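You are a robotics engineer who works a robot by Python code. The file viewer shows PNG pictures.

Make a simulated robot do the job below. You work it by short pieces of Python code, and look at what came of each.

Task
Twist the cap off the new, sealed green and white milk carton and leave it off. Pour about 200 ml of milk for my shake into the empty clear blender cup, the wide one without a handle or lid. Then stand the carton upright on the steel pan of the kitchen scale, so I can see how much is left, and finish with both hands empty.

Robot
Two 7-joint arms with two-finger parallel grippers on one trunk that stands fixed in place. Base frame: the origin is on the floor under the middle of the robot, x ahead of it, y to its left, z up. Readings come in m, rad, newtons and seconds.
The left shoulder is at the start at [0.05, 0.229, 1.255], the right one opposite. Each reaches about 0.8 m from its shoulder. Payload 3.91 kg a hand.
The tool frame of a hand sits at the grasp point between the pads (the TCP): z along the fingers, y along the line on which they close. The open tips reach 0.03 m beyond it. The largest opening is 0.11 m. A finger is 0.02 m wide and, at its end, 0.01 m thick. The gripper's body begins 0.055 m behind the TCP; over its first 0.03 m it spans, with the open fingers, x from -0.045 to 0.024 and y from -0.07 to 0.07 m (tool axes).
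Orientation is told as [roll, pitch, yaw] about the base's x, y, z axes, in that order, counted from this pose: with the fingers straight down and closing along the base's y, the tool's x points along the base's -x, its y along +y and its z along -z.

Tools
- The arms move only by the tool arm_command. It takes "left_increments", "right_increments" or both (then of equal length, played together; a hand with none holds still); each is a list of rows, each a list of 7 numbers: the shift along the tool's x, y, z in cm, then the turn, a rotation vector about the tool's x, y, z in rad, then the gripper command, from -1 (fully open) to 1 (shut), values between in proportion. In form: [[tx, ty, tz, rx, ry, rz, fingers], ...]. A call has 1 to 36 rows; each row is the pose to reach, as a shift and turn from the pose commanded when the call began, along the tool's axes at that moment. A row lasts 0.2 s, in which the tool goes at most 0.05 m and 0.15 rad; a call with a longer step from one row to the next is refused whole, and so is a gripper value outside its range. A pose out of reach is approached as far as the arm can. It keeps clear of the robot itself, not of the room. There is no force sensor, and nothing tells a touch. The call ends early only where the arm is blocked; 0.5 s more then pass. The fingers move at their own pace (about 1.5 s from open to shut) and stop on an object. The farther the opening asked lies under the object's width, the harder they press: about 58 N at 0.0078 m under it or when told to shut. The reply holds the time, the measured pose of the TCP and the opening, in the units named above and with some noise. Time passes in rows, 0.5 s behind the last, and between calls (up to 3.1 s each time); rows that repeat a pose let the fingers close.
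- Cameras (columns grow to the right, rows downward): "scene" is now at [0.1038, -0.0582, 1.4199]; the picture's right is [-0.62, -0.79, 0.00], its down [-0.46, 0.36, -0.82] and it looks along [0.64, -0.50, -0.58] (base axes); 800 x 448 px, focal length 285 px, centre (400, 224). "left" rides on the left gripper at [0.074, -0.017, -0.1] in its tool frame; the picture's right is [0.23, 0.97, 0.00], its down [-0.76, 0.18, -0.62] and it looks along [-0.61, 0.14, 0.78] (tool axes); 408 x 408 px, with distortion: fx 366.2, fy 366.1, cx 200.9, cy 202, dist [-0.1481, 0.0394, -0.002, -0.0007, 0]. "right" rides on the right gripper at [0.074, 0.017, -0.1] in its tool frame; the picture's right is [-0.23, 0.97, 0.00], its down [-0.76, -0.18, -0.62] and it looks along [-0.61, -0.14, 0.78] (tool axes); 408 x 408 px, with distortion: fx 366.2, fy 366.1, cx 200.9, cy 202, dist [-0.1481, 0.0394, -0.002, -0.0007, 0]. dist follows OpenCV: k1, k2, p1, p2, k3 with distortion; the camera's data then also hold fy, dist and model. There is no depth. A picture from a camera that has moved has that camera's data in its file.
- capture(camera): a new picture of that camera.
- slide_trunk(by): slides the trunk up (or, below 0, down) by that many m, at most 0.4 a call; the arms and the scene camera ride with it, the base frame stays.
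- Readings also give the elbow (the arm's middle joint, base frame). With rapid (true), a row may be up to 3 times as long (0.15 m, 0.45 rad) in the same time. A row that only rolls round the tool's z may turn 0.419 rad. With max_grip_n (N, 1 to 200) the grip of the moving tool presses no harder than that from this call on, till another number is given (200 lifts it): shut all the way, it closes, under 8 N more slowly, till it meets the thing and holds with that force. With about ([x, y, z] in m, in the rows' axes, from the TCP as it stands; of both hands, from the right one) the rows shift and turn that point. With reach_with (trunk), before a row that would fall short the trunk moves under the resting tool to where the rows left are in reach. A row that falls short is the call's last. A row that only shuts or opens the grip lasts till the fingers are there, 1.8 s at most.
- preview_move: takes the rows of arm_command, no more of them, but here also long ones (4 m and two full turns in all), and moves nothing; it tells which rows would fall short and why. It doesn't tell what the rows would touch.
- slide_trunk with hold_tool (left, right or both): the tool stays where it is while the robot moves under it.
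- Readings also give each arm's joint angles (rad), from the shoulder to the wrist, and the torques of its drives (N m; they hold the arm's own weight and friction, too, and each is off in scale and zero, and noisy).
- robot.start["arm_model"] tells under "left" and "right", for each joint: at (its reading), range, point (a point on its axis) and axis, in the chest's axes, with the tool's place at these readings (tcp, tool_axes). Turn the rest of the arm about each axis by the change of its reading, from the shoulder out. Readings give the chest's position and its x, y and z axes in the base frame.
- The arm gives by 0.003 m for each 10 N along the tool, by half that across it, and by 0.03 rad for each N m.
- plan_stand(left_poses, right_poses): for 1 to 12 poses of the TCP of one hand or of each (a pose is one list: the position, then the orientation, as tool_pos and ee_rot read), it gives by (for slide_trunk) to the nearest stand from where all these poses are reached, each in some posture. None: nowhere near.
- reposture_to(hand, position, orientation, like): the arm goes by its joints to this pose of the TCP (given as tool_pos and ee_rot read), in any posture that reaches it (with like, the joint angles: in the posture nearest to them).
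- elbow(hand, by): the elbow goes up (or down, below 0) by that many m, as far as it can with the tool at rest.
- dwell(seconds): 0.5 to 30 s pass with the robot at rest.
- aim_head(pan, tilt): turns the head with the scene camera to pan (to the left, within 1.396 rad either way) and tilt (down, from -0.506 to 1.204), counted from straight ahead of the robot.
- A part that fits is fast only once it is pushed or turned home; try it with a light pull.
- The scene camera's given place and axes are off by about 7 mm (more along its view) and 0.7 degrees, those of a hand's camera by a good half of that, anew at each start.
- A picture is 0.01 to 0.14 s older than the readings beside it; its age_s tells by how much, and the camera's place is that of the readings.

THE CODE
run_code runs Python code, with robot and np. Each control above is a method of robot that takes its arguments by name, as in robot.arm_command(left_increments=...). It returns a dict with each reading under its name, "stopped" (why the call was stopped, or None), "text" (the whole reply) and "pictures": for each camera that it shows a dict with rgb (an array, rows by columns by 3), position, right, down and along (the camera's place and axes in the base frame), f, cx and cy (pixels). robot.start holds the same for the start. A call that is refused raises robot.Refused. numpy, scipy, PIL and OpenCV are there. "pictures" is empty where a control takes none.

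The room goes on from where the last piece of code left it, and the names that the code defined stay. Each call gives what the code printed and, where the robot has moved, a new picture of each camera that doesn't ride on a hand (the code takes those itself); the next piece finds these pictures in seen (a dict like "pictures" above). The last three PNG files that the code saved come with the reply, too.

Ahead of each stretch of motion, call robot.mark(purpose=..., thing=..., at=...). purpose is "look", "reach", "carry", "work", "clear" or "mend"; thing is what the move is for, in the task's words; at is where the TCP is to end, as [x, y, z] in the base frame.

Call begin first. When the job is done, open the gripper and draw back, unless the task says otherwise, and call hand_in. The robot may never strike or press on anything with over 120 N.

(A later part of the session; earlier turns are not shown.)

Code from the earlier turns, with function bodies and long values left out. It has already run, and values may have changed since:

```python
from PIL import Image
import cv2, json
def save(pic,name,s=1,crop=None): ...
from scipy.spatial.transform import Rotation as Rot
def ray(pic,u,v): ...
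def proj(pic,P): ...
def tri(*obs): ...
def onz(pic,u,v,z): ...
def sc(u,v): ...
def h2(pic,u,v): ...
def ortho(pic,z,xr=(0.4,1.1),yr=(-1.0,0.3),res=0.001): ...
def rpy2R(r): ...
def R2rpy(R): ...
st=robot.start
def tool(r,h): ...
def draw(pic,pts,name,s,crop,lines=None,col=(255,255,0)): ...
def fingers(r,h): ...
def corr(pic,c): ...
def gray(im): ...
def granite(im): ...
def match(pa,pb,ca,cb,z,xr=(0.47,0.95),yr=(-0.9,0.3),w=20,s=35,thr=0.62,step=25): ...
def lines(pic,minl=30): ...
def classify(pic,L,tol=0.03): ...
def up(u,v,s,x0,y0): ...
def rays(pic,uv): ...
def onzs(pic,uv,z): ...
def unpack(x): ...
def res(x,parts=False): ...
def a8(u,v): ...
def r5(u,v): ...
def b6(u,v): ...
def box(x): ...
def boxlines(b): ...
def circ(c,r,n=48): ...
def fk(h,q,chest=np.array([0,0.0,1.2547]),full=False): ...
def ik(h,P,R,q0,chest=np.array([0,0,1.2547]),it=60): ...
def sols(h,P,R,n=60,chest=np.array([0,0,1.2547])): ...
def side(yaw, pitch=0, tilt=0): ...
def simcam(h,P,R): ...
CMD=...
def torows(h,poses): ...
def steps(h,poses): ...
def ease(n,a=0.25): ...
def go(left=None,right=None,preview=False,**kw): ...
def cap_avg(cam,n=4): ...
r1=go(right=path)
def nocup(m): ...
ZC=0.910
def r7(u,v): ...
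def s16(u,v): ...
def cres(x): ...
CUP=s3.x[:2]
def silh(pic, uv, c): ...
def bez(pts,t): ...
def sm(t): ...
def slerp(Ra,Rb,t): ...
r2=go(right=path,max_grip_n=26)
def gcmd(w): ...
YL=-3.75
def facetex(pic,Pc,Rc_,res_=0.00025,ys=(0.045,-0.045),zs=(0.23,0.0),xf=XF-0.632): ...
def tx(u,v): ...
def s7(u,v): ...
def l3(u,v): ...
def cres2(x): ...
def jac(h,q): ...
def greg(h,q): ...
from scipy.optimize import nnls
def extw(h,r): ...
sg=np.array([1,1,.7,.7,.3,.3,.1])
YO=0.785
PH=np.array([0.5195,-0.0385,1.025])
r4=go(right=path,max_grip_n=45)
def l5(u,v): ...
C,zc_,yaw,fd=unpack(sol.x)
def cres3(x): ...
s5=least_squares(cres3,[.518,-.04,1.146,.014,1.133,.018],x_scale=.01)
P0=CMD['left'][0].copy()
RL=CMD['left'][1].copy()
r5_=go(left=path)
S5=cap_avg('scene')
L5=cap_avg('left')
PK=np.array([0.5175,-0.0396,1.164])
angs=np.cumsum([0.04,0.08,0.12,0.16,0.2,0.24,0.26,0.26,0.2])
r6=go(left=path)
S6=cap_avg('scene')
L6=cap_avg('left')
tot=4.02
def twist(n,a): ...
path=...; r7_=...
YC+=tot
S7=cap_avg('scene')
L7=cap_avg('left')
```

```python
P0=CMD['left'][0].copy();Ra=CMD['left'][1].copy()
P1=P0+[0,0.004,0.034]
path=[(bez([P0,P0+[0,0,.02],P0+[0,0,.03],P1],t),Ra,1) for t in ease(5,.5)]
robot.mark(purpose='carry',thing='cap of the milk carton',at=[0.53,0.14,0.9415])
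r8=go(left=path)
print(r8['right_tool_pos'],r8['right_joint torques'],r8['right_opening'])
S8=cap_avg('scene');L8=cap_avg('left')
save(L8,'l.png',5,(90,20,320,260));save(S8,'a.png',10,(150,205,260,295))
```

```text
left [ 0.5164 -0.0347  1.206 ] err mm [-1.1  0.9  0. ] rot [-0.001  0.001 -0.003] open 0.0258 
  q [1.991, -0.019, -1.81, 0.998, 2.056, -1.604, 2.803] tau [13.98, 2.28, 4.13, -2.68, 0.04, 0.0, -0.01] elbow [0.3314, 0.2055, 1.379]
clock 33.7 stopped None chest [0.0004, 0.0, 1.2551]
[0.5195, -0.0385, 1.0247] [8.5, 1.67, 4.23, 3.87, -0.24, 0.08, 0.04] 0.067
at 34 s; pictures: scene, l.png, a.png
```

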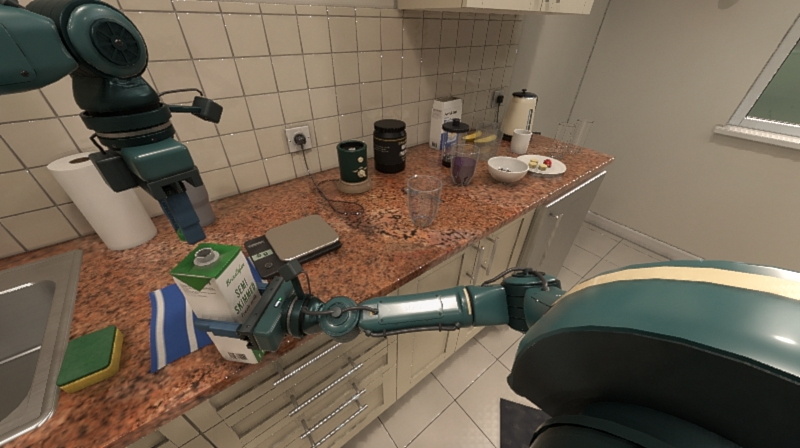

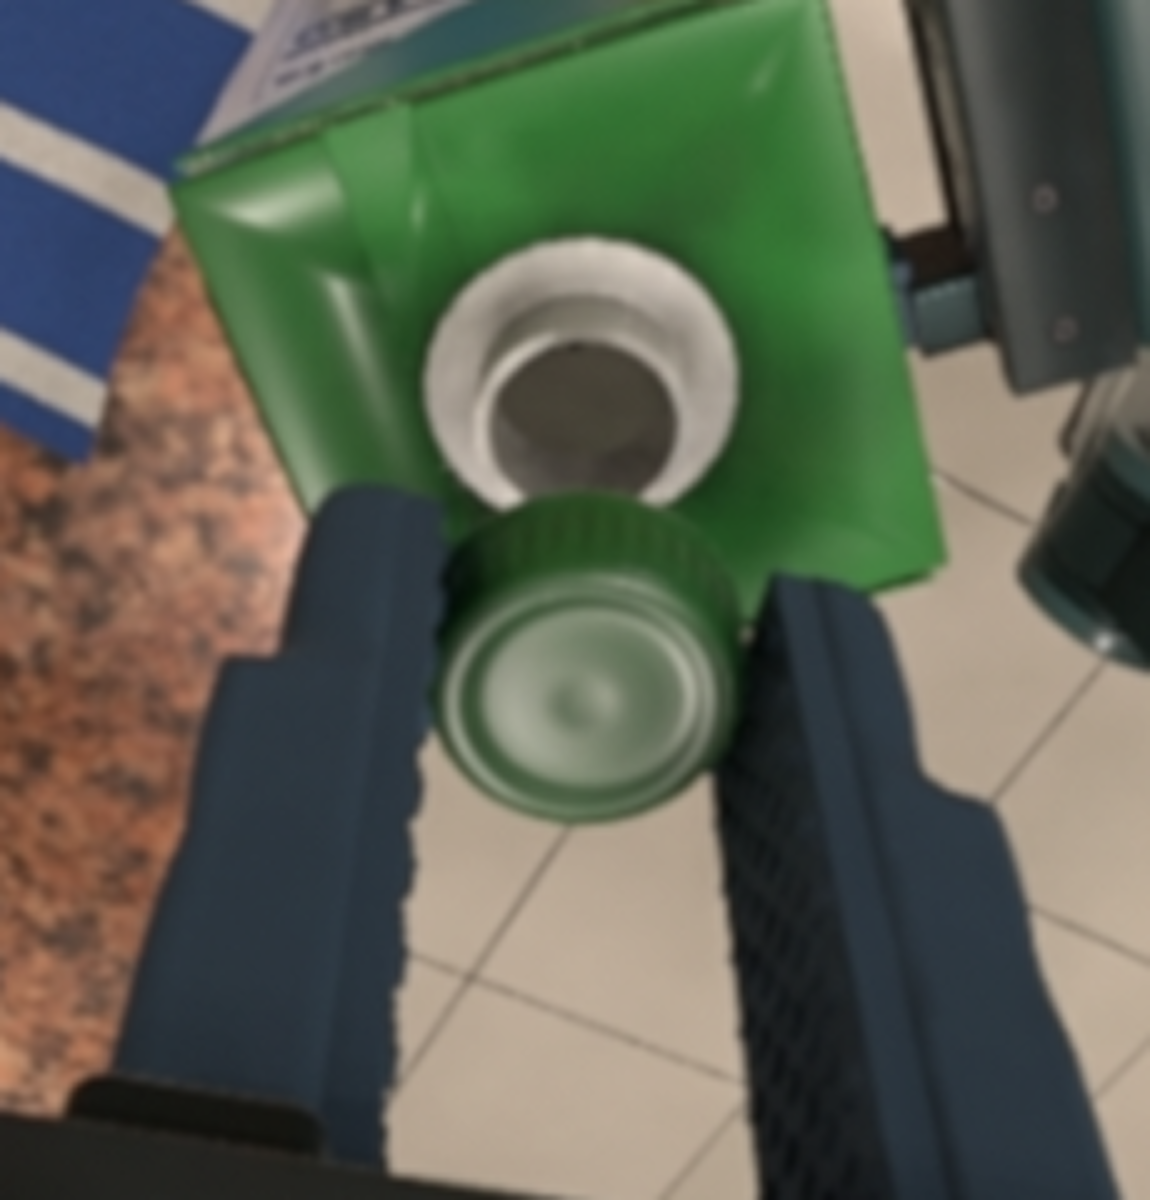

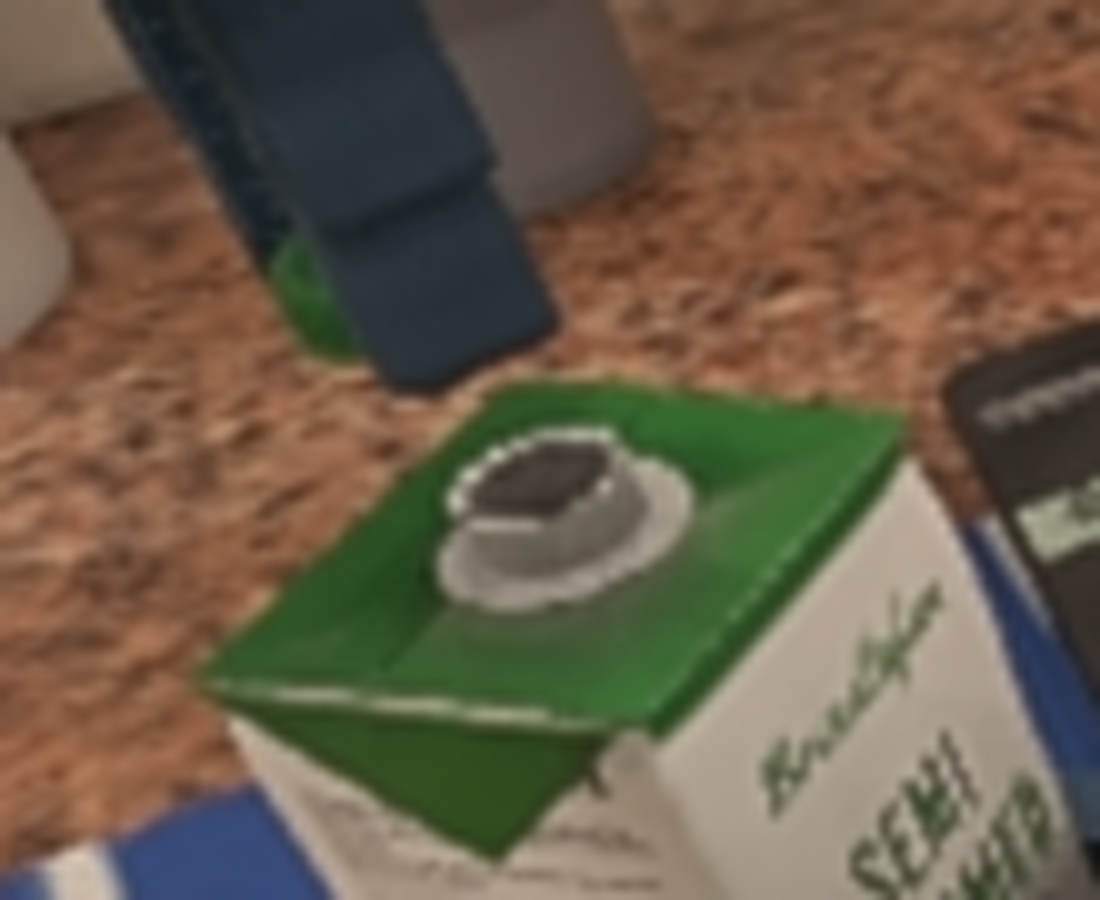

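```python
P0=CMD['left'][0].copy()
PCAP=np.array([0.53,0.14,0.9418]);YP=0.5
path=[(bez([P0,P0+[0,0.12,0.01],PCAP+[0,0,.22],PCAP+[0,0,.07],PCAP],t),rpy2R([0,0,YC+(YP-YC)*sm(t/0.85)]),1) for t in ease(20,.4)]
print(steps('left',path))
for P,R,g in path[::2]: print(P,(P+R@[.09,-.017,-.11]).round(3))
r=go(left=path,preview=True)
assert 'every row' in r['text']
robot.mark(purpose='carry',thing='cap of the milk carton',at=PCAP.tolist())
r9=go(left=path)
S9=cap_avg('scene');L9=cap_avg('left')
save(L9,'l.png',2);save(S9,'a.png',6,(40,290,200,440))
```

```text
(np.float64(0.02820379767071304), 0.1640234604157735)
[ 0.5175 -0.0323  1.2063] [ 0.557 -0.115  1.316]
[ 0.5178 -0.008   1.207 ] [ 0.556 -0.091  1.317]
[0.519  0.0313 1.2022] [ 0.548 -0.056  1.312]
[0.5216 0.0721 1.1838] [ 0.53  -0.019  1.294]
[0.5247 0.1037 1.1491] [0.504 0.014 1.259]
[0.5273 0.124  1.102 ] [0.48  0.046 1.212]
[0.5291 0.135  1.0473] [0.464 0.07  1.157]
[0.5298 0.1391 0.996 ] [0.459 0.081 1.106]
[0.53   0.14   0.9604] [0.459 0.082 1.07 ]
[0.53   0.14   0.9438] [0.459 0.082 1.054]
every row is in reach
Traceback (most recent call last):
  File "code27", line 10, in <module>
    r9=go(left=path)
  File "code10", line 26, in go
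    r=robot.arm_command(**a,**kw);LOG.append(r)
Refused: row 8 steps farther than a row can; nothing moved
at 34 s; pictures: scene
```

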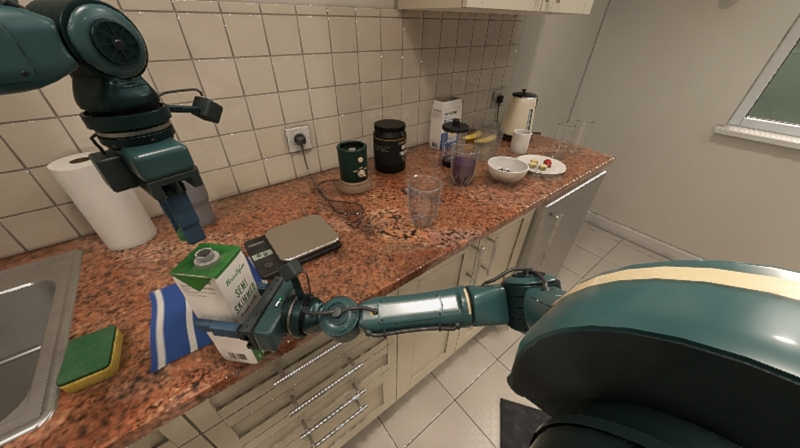

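```python
path=[(bez([P0,P0+[0,0.12,0.01],PCAP+[0,0,.22],PCAP+[0,0,.07],PCAP],t),rpy2R([0,0,YC+(YP-YC)*t]),1) for t in ease(20,.4)]
print(steps('left',path))
robot.mark(purpose='carry',thing='cap of the milk carton',at=PCAP.tolist())
r9=go(left=path)
S9=cap_avg('scene');L9=cap_avg('left')
save(L9,'l.png',2);save(S9,'a.png',6,(40,290,200,440))
```

```text
(np.float64(0.02820379767071304), 0.09364682190284265)
left [0.5304 0.1408 0.9416] err mm [ 0.4  0.8 -0.2] rot [-0.003  0.003  0.001] open 0.0258 
  q [1.559, 0.435, -1.962, 1.333, 1.662, -1.185, 1.384] tau [13.38, -0.84, 5.41, -0.69, 0.09, -0.09, 0.0] elbow [0.3428, 0.3419, 1.2432]
clock 38.0 stopped None chest [0.0001, 0.0001, 1.2538]
at 38 s; pictures: scene, l.png, a.png
```

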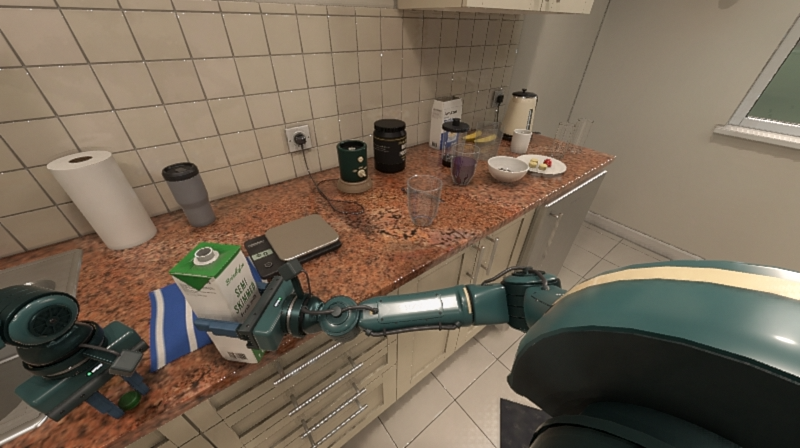

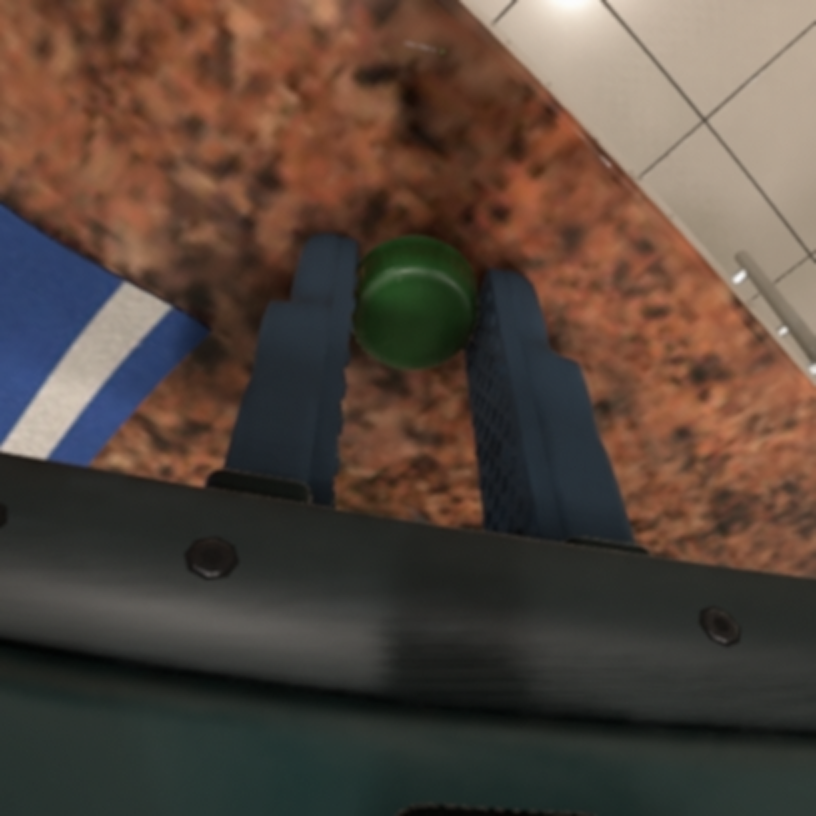

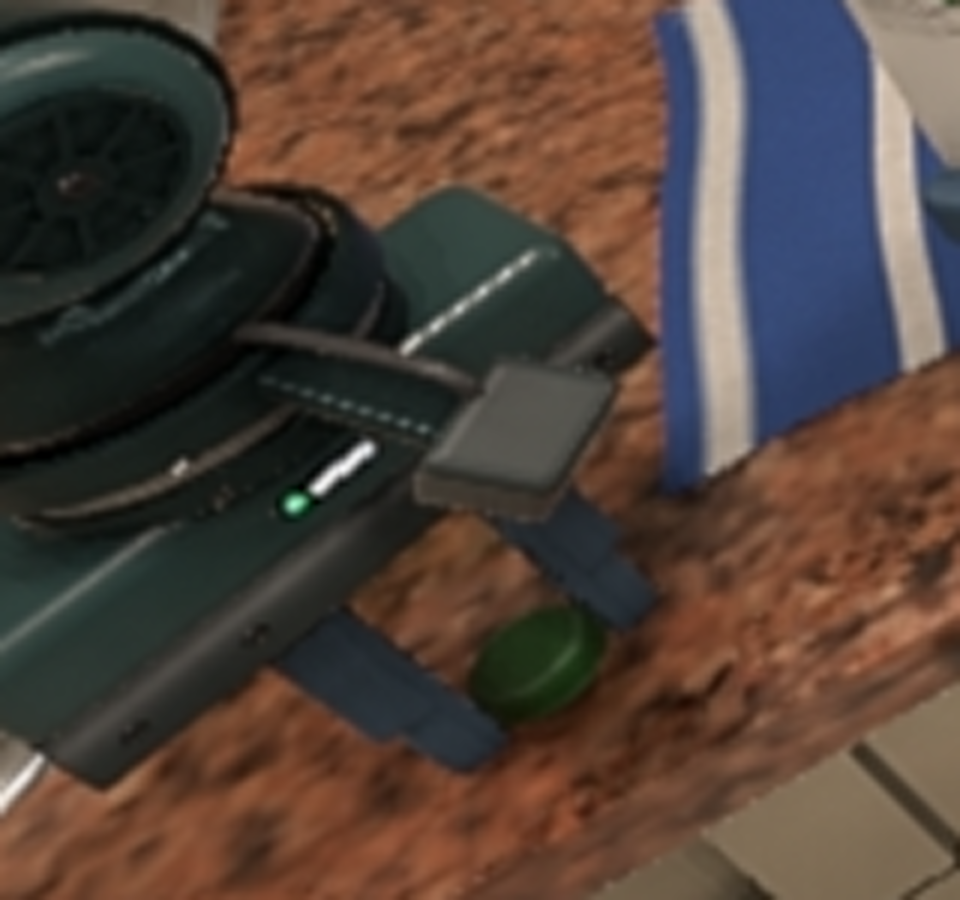

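```python
Ra=CMD['left'][1].copy();PB=np.array([0.43,0.21,1.10])
path=[(PCAP,Ra,gcmd(0.05))]
for t in ease(10,.45): path.append((bez([PCAP,PCAP+[0,0,.09],PB],t),Ra,gcmd(0.05+0.06*min(1,max(0,t-0.1)*1.5))))
robot.mark(purpose='clear',thing='cap of the milk carton',at=PB.tolist())
r10=go(left=path)
Rb=cap_avg('right')
PU=PH+[0,0,0.03]
robot.mark(purpose='carry',thing='green and white milk carton',at=PU.tolist())
r11=go(right=[(PH+(PU-PH)*t,side(YO),1) for t in ease(6,.5)])
R11=cap_avg('right');S11=cap_avg('scene')
Image.fromarray(cv2.resize(np.hstack([Rb['rgb'],R11['rgb']]),None,fx=1.7,fy=1.7)).save('r.png')
save(S11,'a.png',5,(100,205,320,420))
dt,J=extw('right',r11);print(np.linalg.lstsq(-J.T/sg[:,None],dt/sg,rcond=None)[0])
def slip(a,b):
    ga=cv2.cvtColor(a['rgb'],cv2.COLOR_RGB2GRAY);gb=cv2.cvtColor(b['rgb'],cv2.COLOR_RGB2GRAY)
    o=[]
    for (u,v) in[(110,60),(190,70),(110,185),(250,160),(200,235)]:
        m=cv2.matchTemplate(gb,ga[v-25:v+25,u-35:u+35],cv2.TM_CCOEFF_NORMED);_,mx,_,(x,y)=cv2.minMaxLoc(m);o.append((x+35-u,y+25-v,round(mx,2)))
    return o
print(slip(Rb,R11))
```

```text
left [0.4302 0.2106 1.0993] err mm [ 0.2  0.6 -0.7] rot [0.004 0.001 0.   ] open 0.1099 
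  q [1.911, 0.864, -1.885, 1.923, 1.758, -1.452, 1.511] tau [10.08, -1.28, 5.17, -1.14, 0.02, 0.09, -0.02] elbow [0.2575, 0.4505, 1.3211]
clock 41.5 stopped None chest [-0.0012, -0.0003, 1.2557]
right [ 0.5201 -0.0377  1.0551] err mm [0.6 0.8 0.1] rot [ 0.001 -0.001 -0.003] open 0.067 
  q [0.791, 0.74, -1.271, 1.866, -0.89, -0.291, -1.276] tau [12.41, 0.99, 8.63, 5.16, -0.69, -0.42, 0.1] elbow [0.2235, -0.4259, 1.0914]
clock 43.2 stopped None chest [0.001, -0.0003, 1.2556]
[-0.0188  3.3362 -5.2084 -0.7991  0.6556 -0.8604]
[(0, 0, 1.0), (0, 0, 1.0), (0, 0, 1.0), (0, 0, 1.0), (0, 0, 1.0)]
at 43 s; pictures: scene, r.png, a.png
```

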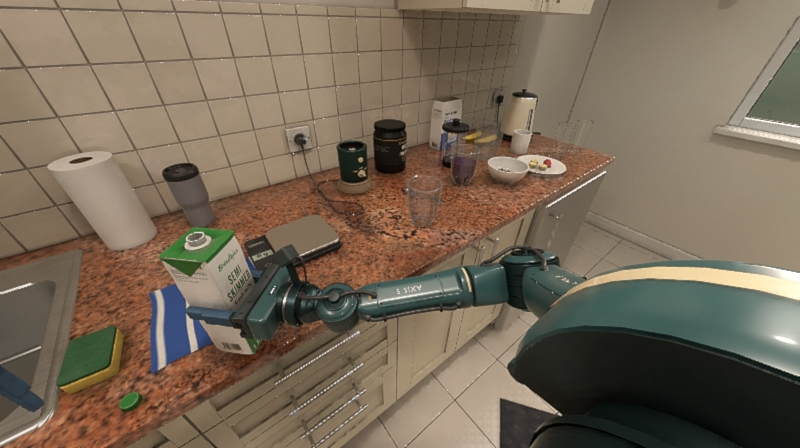

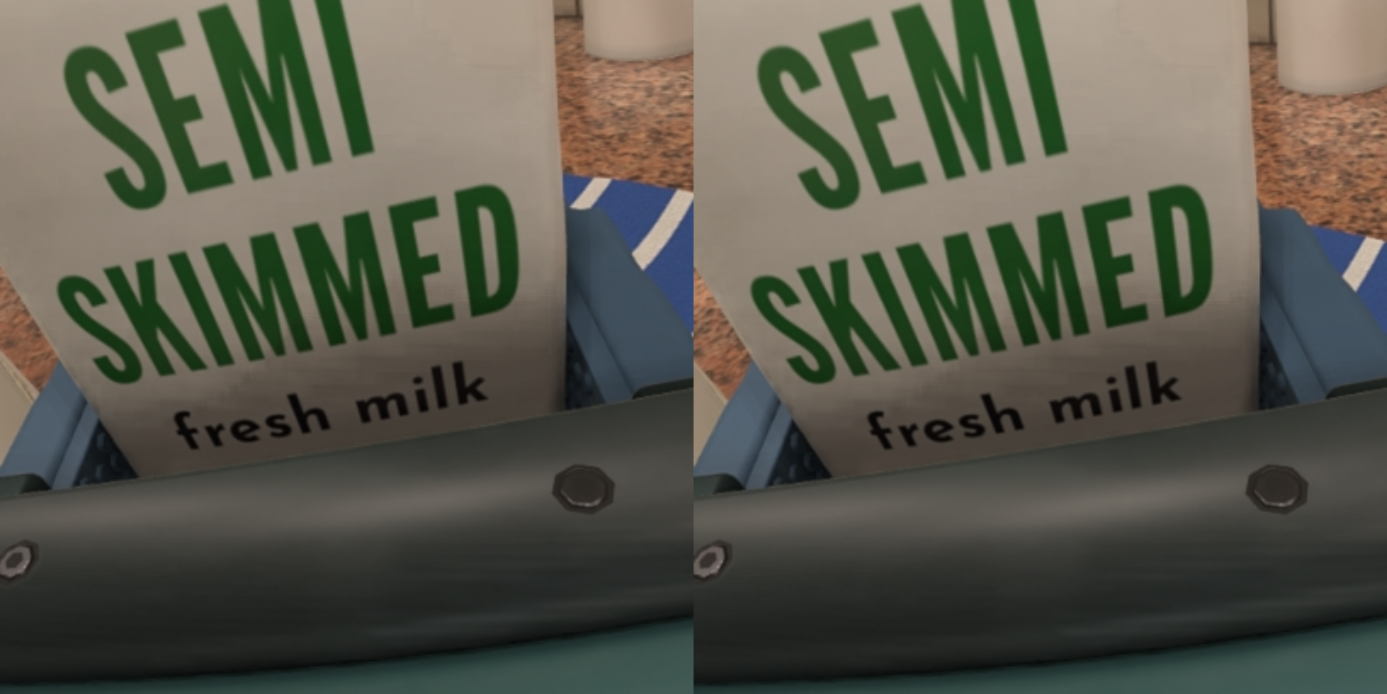

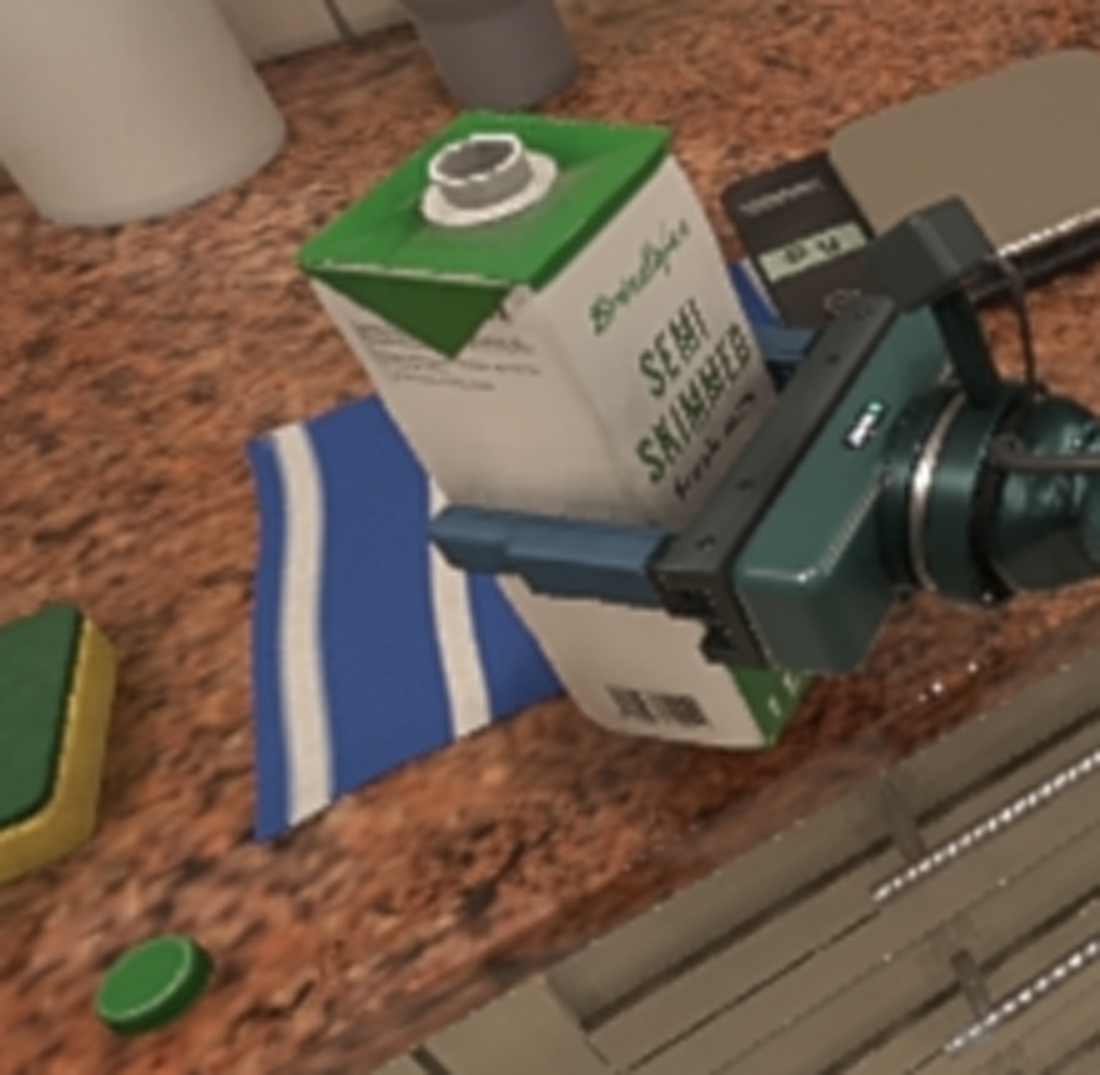

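```python
S=corr(S11,C['scene'])
print('purple',onz(S,461.5,181,ZC),'bowl',onz(S,506,178,ZC))
PSI=-0.68
fw=np.array([np.cos(PSI),np.sin(PSI),0]);dl=np.array([-np.sin(PSI),np.cos(PSI),0])
LIP=np.array([0.1175,-0.0092,-0.001]);ZR=ZC+0.133;CC=np.r_[CUP,ZR]
cuppts=np.vstack([circ([*CUP,ZC+h],r_,72) for h,r_ in[(.133,.05),(.12,.0495),(.1,.048),(.08,.047),(.05,.045)]])
BOXES=[((-.115,-.0348,-.0358),(.108,.0348,.0338)),((.1,-.011,-.012),(.118,.011,.01)),((-.01,-.0445,-.055),(.01,.0445,.03)),((-.011,-.054,-.055),(.011,.054,.012)),((-.045,-.07,-.13),(.024,.07,-.055)),((.05,-.01,-.14),(.11,.045,-.085)),((-.045,-.045,-.24),(.045,.045,-.13))]
def clear(P,R):
    q=(cuppts-P)@R;d=1;zmin=9
    for lo,hi in BOXES:
        d=min(d,np.linalg.norm(np.maximum(0,np.maximum(np.array(lo)-q,q-np.array(hi))),axis=1).min())
        cs=np.array([[x,y,z] for x in(lo[0],hi[0]) for y in(lo[1],hi[1]) for z in(lo[2],hi[2])])@R.T+P;zmin=min(zmin,cs[:,2].min())
    return d,zmin-ZC
def aof(th): return np.interp(th,[15,25,40,55,90],[.036,.030,.025,.021,.021])
def ppose(th,H,a=None):
    R=side(PSI,0,np.radians(th));a=aof(th) if a is None else a
    return CC-a*dl+[0,0,H]-R@LIP,R
tab=[]
for th in range(15,86,5):
    H=0.25
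    while H>0.02 and clear(*ppose(th,H))[0]>0.011 and clear(*ppose(th,H))[1]>0.015:H-=0.001
    tab.append((th,H));print(th,round(H,3),ppose(th,H)[0],np.round(clear(*ppose(th,H)),3))
```

```text
purple [ 0.7441 -0.8776  0.91  ] bowl [ 0.6561 -1.0417  0.91  ]
15 0.193 [ 0.5853 -0.6294  1.1249] [0.011 0.095]
20 0.165 [ 0.5812 -0.6345  1.1007] [0.011 0.071]
25 0.146 [ 0.5773 -0.6393  1.0864] [0.011 0.057]
30 0.143 [ 0.5729 -0.6447  1.0888] [0.01  0.062]
35 0.13 [ 0.5688 -0.6498  1.082 ] [0.011 0.058]
40 0.116 [ 0.565  -0.6545  1.0749] [0.011 0.054]
45 0.078 [ 0.5615 -0.6589  1.0444] [0.011 0.028]
50 0.07 [ 0.5583 -0.6628  1.0445] [0.01  0.034]
55 0.064 [ 0.5556 -0.6661  1.0471] [0.01  0.043]
60 0.058 [ 0.5526 -0.6699  1.0502] [0.01  0.053]
65 0.053 [ 0.5501 -0.673   1.0547] [0.01  0.062]
70 0.049 [ 0.5481 -0.6755  1.0605] [0.011 0.069]
75 0.045 [ 0.5466 -0.6773  1.0665] [0.01  0.077]
80 0.042 [ 0.5457 -0.6784  1.0737] [0.011 0.087]
85 0.039 [ 0.5454 -0.6788  1.0809] [0.011 0.097]
at 43 s; pictures: none, as the robot has not moved
```

```python
from scipy.interpolate import PchipInterpolator
ZT=PchipInterpolator([10,15,20,25,30,35,40,45,50,55,60,65,70,75,80,85],[1.135,1.127,1.114,1.103,1.094,1.086,1.078,1.069,1.061,1.057,1.057,1.059,1.063,1.069,1.076,1.083])
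def pp(th):
    P,R=ppose(th,0.1);P[2]=float(ZT(th));return P,R,1
print([(th,round(clear(*pp(th)[:2])[0],3),round((pp(th)[0]+pp(th)[1]@LIP)[2]-ZR,3)) for th in range(15,86,3)])
TH0=17
PE=pp(TH0)[0]
carry=[]
for t in ease(32,.35):
    P=bez([PU,PU+[0,-0.10,0.03],[0.52,-0.35,1.12],[0.44,-0.60,1.13],[0.50,-0.70,1.13],PE],t)
    carry.append((P,side(YO+(PSI-YO)*sm(t/0.95),0,np.radians(TH0)*sm((t-0.72)/0.28)),1))
print(steps('right',carry))
for P,R,g in carry[::2]+carry[-1:]: print(P,np.round(clear(P,R),3))
r=go(right=carry+[pp(40),pp(60),pp(75),pp(84)],preview=True)
q=r11['right_joint angles']
for P,R,g in carry+[pp(t) for t in range(20,85,4)]:
    q,e=ik('right',P,R,q)
print(q,e,fk('right',q,full=True)[2][3])
```

```text
[(15, np.float64(0.011), np.float64(0.195)), (18, np.float64(0.016), np.float64(0.185)), (21, np.float64(0.014), np.float64(0.175)), (24, np.float64(0.016), np.float64(0.166)), (27, np.float64(0.017), np.float64(0.157)), (30, np.float64(0.015), np.float64(0.148)), (33, np.float64(0.012), np.float64(0.14)), (36, np.float64(0.013), np.float64(0.131)), (39, np.float64(0.013), np.float64(0.122)), (42, np.float64(0.013), np.float64(0.113)), (45, np.float64(0.018), np.float64(0.103)), (48, np.float64(0.023), np.float64(0.093)), (51, np.float64(0.022), np.float64(0.084)), (54, np.float64(0.019), np.float64(0.076)), (57, np.float64(0.018), np.float64(0.07)), (60, np.float64(0.016), np.float64(0.065)), (63, np.float64(0.015), np.float64(0.06)), (66, np.float64(0.014), np.float64(0.056)), (69, np.float64(0.013), np.float64(0.053)), (72, np.float64(0.013), np.float64(0.05)), (75, np.float64(0.013), np.float64(0.048)), (78, np.float64(0.013), np.float64(0.046)), (81, np.float64(0.013), np.float64(0.044)), (84, np.float64(0.013), np.float64(0.042))]
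(np.float64(0.039556249223878265), 0.09682971700634546)
[ 0.5195 -0.04    1.0554] [0.363 0.03 ]
[ 0.5195 -0.0523  1.0589] [0.354 0.034]
[ 0.5193 -0.079   1.0657] [0.335 0.041]
[ 0.5181 -0.1227  1.0752] [0.302 0.05 ]
[ 0.515  -0.1833  1.0861] [0.265 0.061]
[ 0.5095 -0.2565  1.0969] [0.217 0.072]
[ 0.5026 -0.3344  1.1064] [0.172 0.081]
[ 0.4962 -0.4117  1.1141] [0.111 0.089]
[ 0.4922 -0.4842  1.1199] [0.07  0.095]
[ 0.4929 -0.5479  1.1239] [0.056 0.099]
[ 0.5    -0.5988  1.1261] [0.037 0.101]
[ 0.5144 -0.6329  1.1266] [0.041 0.1  ]
[ 0.5345 -0.6479  1.1259] [0.048 0.097]
[ 0.5557 -0.6473  1.1245] [0.039 0.094]
[ 0.5729 -0.6392  1.1231] [0.025 0.093]
[ 0.5824 -0.6324  1.1223] [0.017 0.092]
[ 0.5837 -0.6314  1.1221] [0.015 0.092]
every row is in reach
[ 0.6665  1.3108 -0.9923  1.3    -0.5639 -0.7044 -2.482 ] 0.00014461090560711302 [ 0.1179 -0.5242  1.1861]
at 43 s; pictures: scene
```

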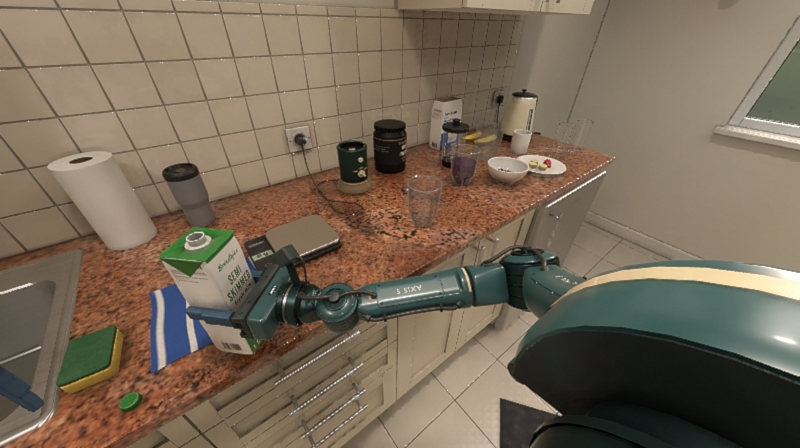

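```python
robot.mark(purpose='carry',thing='green and white milk carton',at=PE.tolist())
r12=go(right=carry)
R12=cap_avg('right');S12=cap_avg('scene',8)
print(slip(Rb,R12))
def cartonlines(P,R):
    c=lambda x,y,z:P+R@np.array([x,y,z-.001]);w=.0323
    L=[[c(x,*q) for q in[(w,w),(w,-w),(-w,-w),(-w,w),(w,w)]] for x in(.107,-.115)]
    L.append([c(.1175,.0105*np.cos(t),.0105*np.sin(t)) for t in np.linspace(0,6.29,24)])
    return L
P,R=tool(r12,'right')
draw(corr(S12,C['scene']),None,'a.png',7,(380,90,520,240),cartonlines(P,R)+[circ(CC,.0482),circ([*CUP,ZC],.029)])
save(R12,'r.png',2)
```

```text
right [ 0.5843 -0.6318  1.1227] err mm [ 0.6 -0.4  0.6] rot [0.001 0.003 0.004] open 0.067 
  q [0.677, 1.208, -0.794, 1.379, -0.4, -0.757, -1.679] tau [12.76, 10.03, 8.55, 2.24, -1.38, -0.33, -0.02] elbow [0.1384, -0.5123, 1.1665]
clock 50.4 stopped None chest [-0.0007, -0.0009, 1.2559]
[(0, 0, 1.0), (0, 0, 1.0), (0, 0, 1.0), (0, 0, 1.0), (0, 0, 0.97)]
at 50 s; pictures: scene, a.png, r.png
```

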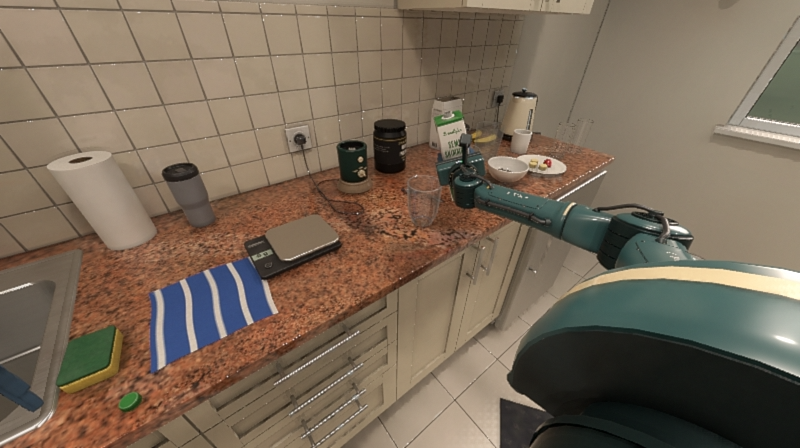

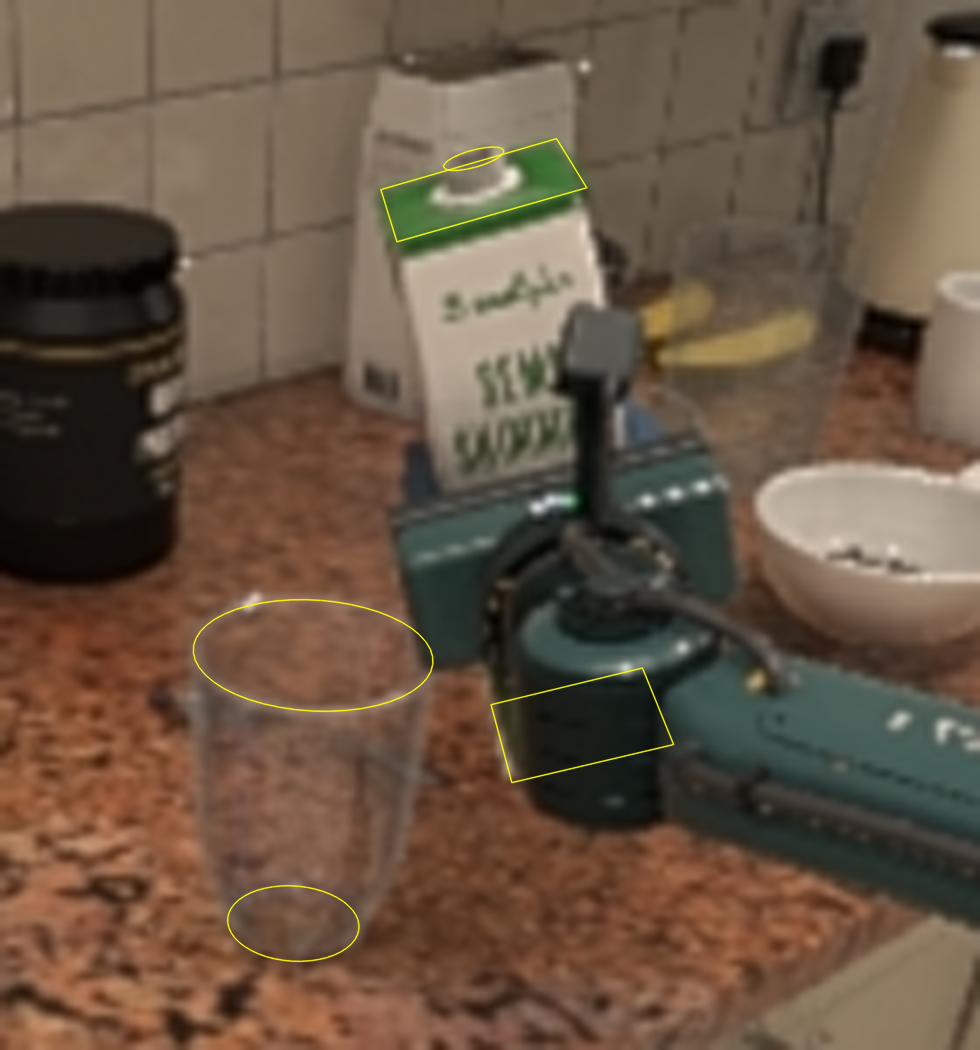

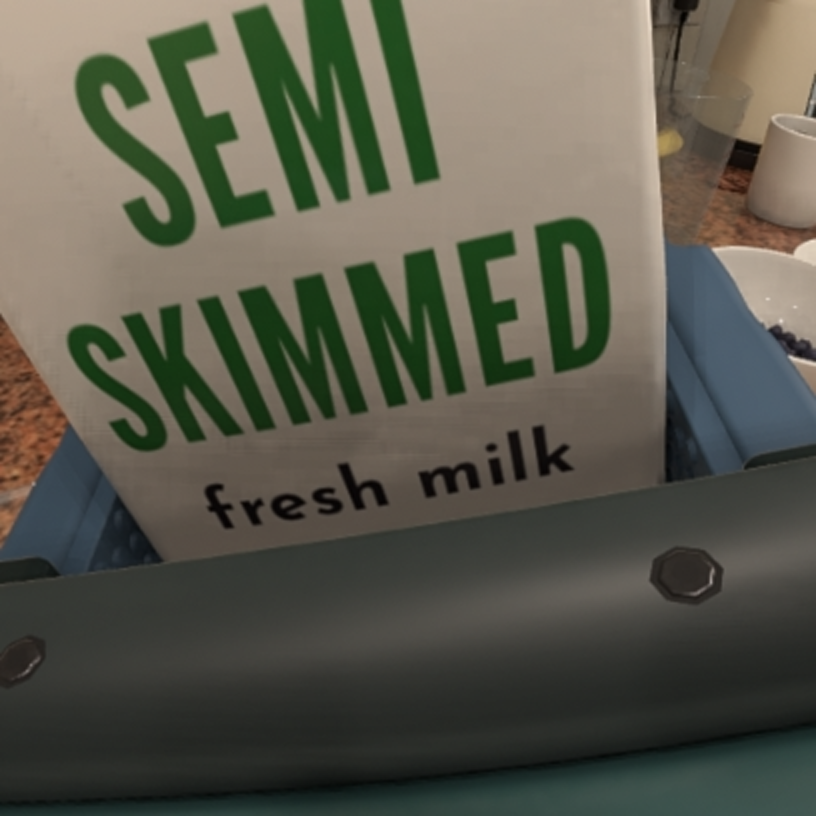

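```python
TH=TH0
def tilt(to,n,a=.3,**kw):
    global TH
    path=[pp(TH+(to-TH)*t) for t in ease(n,a)]
    r=go(right=path,**kw);TH=to;return r
robot.mark(purpose='work',thing='pour milk into the blender cup',at=pp(75)[0].tolist())
r13=tilt(62,18,.3)
S13=robot.capture(camera='scene')['pictures']['scene'];R13=robot.capture(camera='right')['pictures']['right']
print(slip(Rb,R13))
save(S13,'a.png',9,(390,130,490,240));save(R13,'r.png',2)
```

```text
right [ 0.5504 -0.6706  1.0585] err mm [-1.1  0.6  1.1] rot [ 0.003 -0.     0.002] open 0.067 
  q [0.632, 1.25, -0.97, 1.255, -0.623, -0.716, -2.065] tau [11.25, 11.31, 8.16, 0.6, -1.24, -0.96, -0.11] elbow [0.1251, -0.5187, 1.1757]
clock 54.3 stopped None chest [-0.0007, -0.0009, 1.2559]
[(0, 0, 1.0), (0, 0, 1.0), (0, 0, 1.0), (0, 0, 0.99), (0, 0, 0.99)]
at 54 s; pictures: scene, a.png, r.png
```

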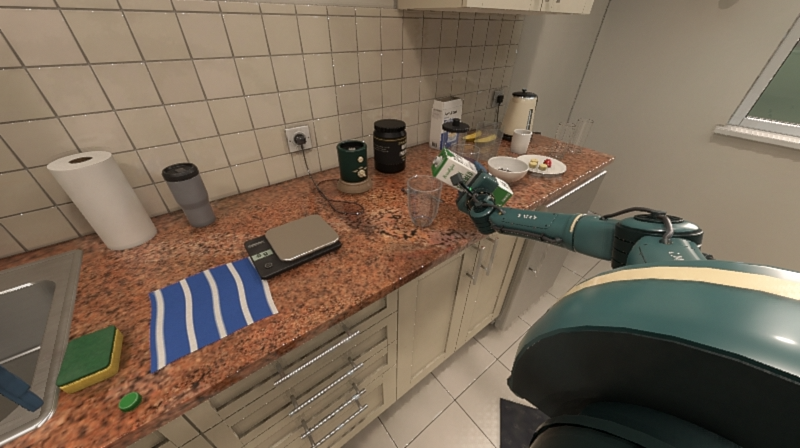

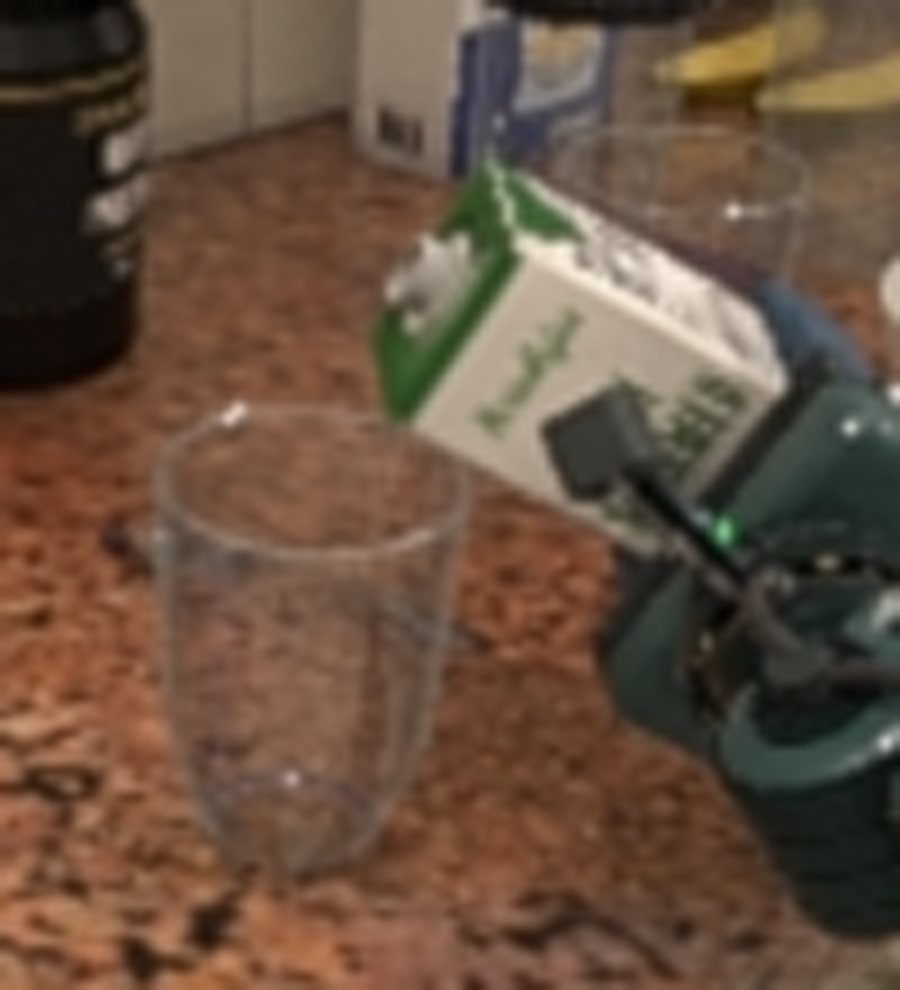

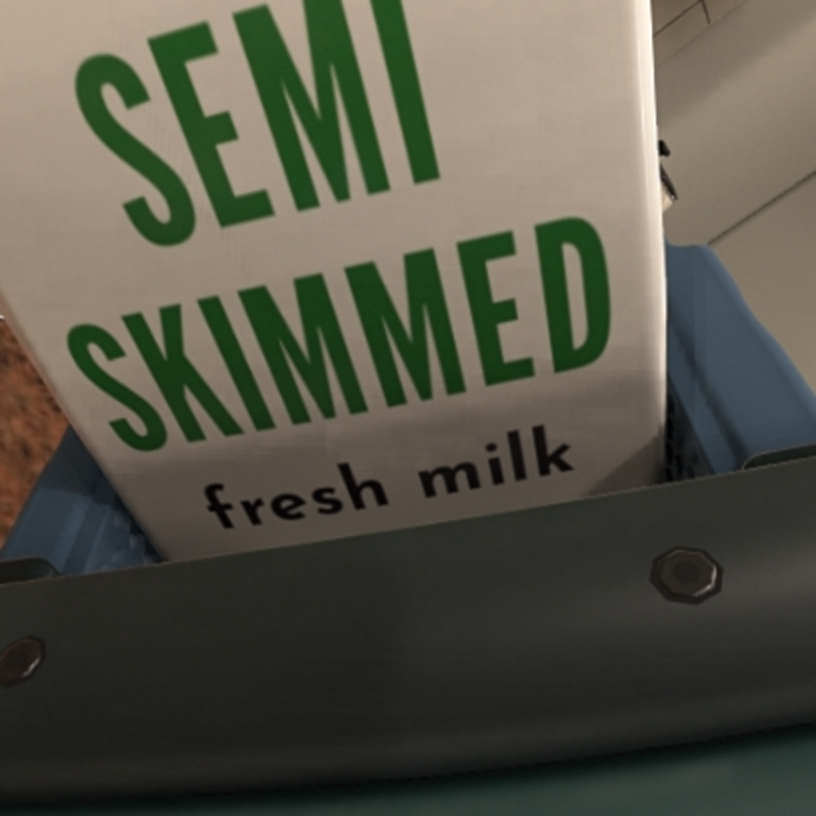

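```python
Sempty=cap_avg('scene',8)
r14=tilt(72,8,.3)
S14=robot.capture(camera='scene')['pictures']['scene']
save(S14,'a.png',9,(390,130,490,240))
```

```text
right [ 0.5473 -0.6766  1.0654] err mm [-0.1 -0.3  0.2] rot [0.002 0.004 0.001] open 0.067 
  q [0.653, 1.283, -1.004, 1.278, -0.599, -0.716, -2.241] tau [11.41, 11.11, 8.33, 0.66, -1.16, -1.08, -0.11] elbow [0.1226, -0.5214, 1.1792]
clock 56.3 stopped None chest [-0.0008, -0.0009, 1.2559]
at 56 s; pictures: scene, a.png
```

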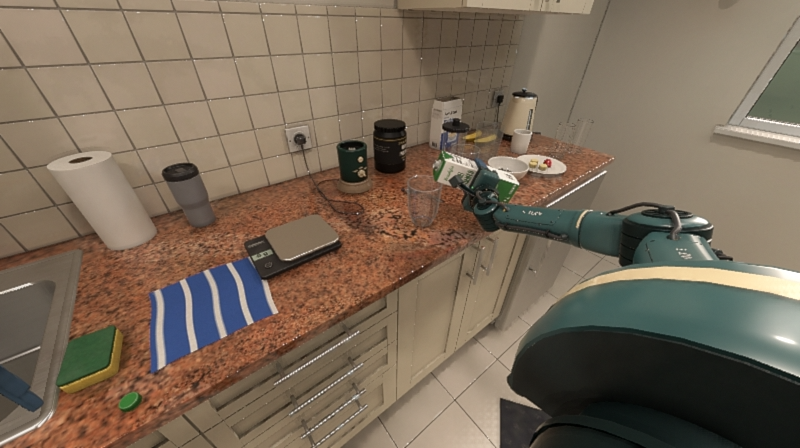

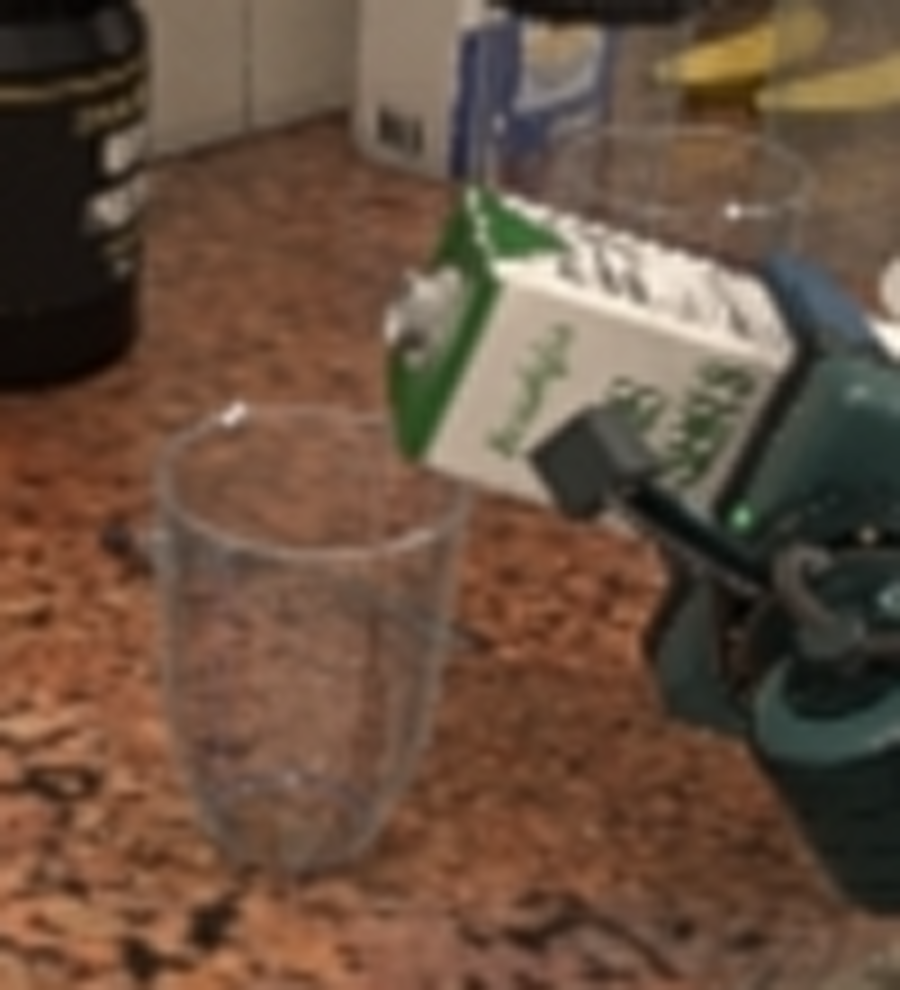

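```python
un=[('right',r) for r in(st,r1,r2,r4,r6,r7_,r8,r9,r10)]
A=np.vstack([greg(h,r[h+'_joint angles']) for h,r in un]);b=np.concatenate([r[h+'_joint torques'] for h,r in un])
GW=nnls(A,b)[0];print(GW);print((A@GW-b).reshape(-1,7).round(1))
for r in(r11,r12,r13,r14):
    dt,J=extw('right',r);w=1/sg**2;print(dt.round(2),J[2].round(3),'W',(dt*J[2]*w).sum()/(J[2]**2*w).sum())
im=L8['rgb'][70:135,175:240].astype('f4');im=np.clip((im-30)*2.2,0,255).astype(np.uint8)
Image.fromarray(cv2.resize(im,None,fx=12,fy=12,interpolation=cv2.INTER_CUBIC)).save('l.png')
save(S11,'a.png',20,(178,222,220,256))
```

```text
[31.8452  0.      0.     14.0415  3.1598]
[[-0.3 -1.  -0.6  0.3 -0.  -0.  -0.1]
 [-0.7 -0.6 -1.  -0.5  0.4  0.4 -0. ]
 [ 0.5  0.3  0.  -0.2  0.2 -0.3 -0. ]
 [ 0.5 -0.1  0.2 -0.9  0.1 -0.3 -0.1]
 [-0.   1.   0.2 -0.5  0.1 -0.5 -0.1]
 [ 0.3  0.2  0.3 -0.   0.1 -0.2 -0. ]
 [ 0.2 -0.5  0.6 -0.2  0.1 -0.3 -0. ]
 [ 0.3  0.  -0.1 -0.2  0.2 -0.2 -0. ]
 [ 0.7 -0.3  0.3 -0.1  0.2 -0.3 -0. ]]
[ 3.41 -0.2   3.45  1.94 -0.52 -0.25  0.1 ] [ 0.47  -0.135  0.417  0.269 -0.052 -0.055 -0.   ] W 7.551495292150924
[ 4.26  2.41  2.77  0.9  -0.97 -0.22 -0.02] [ 0.534  0.313  0.409  0.094 -0.128 -0.036 -0.   ] W 7.436044553711096
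[ 3.49  2.81  2.76  0.   -0.91 -0.63 -0.11] [ 0.501  0.357  0.393  0.022 -0.104 -0.105 -0.   ] W 7.209019345073897
[ 3.8   2.65  2.87  0.21 -0.83 -0.75 -0.11] [ 0.496  0.354  0.399  0.01  -0.104 -0.106 -0.   ] W 7.451826129427441
at 56 s; pictures: l.png, a.png
```

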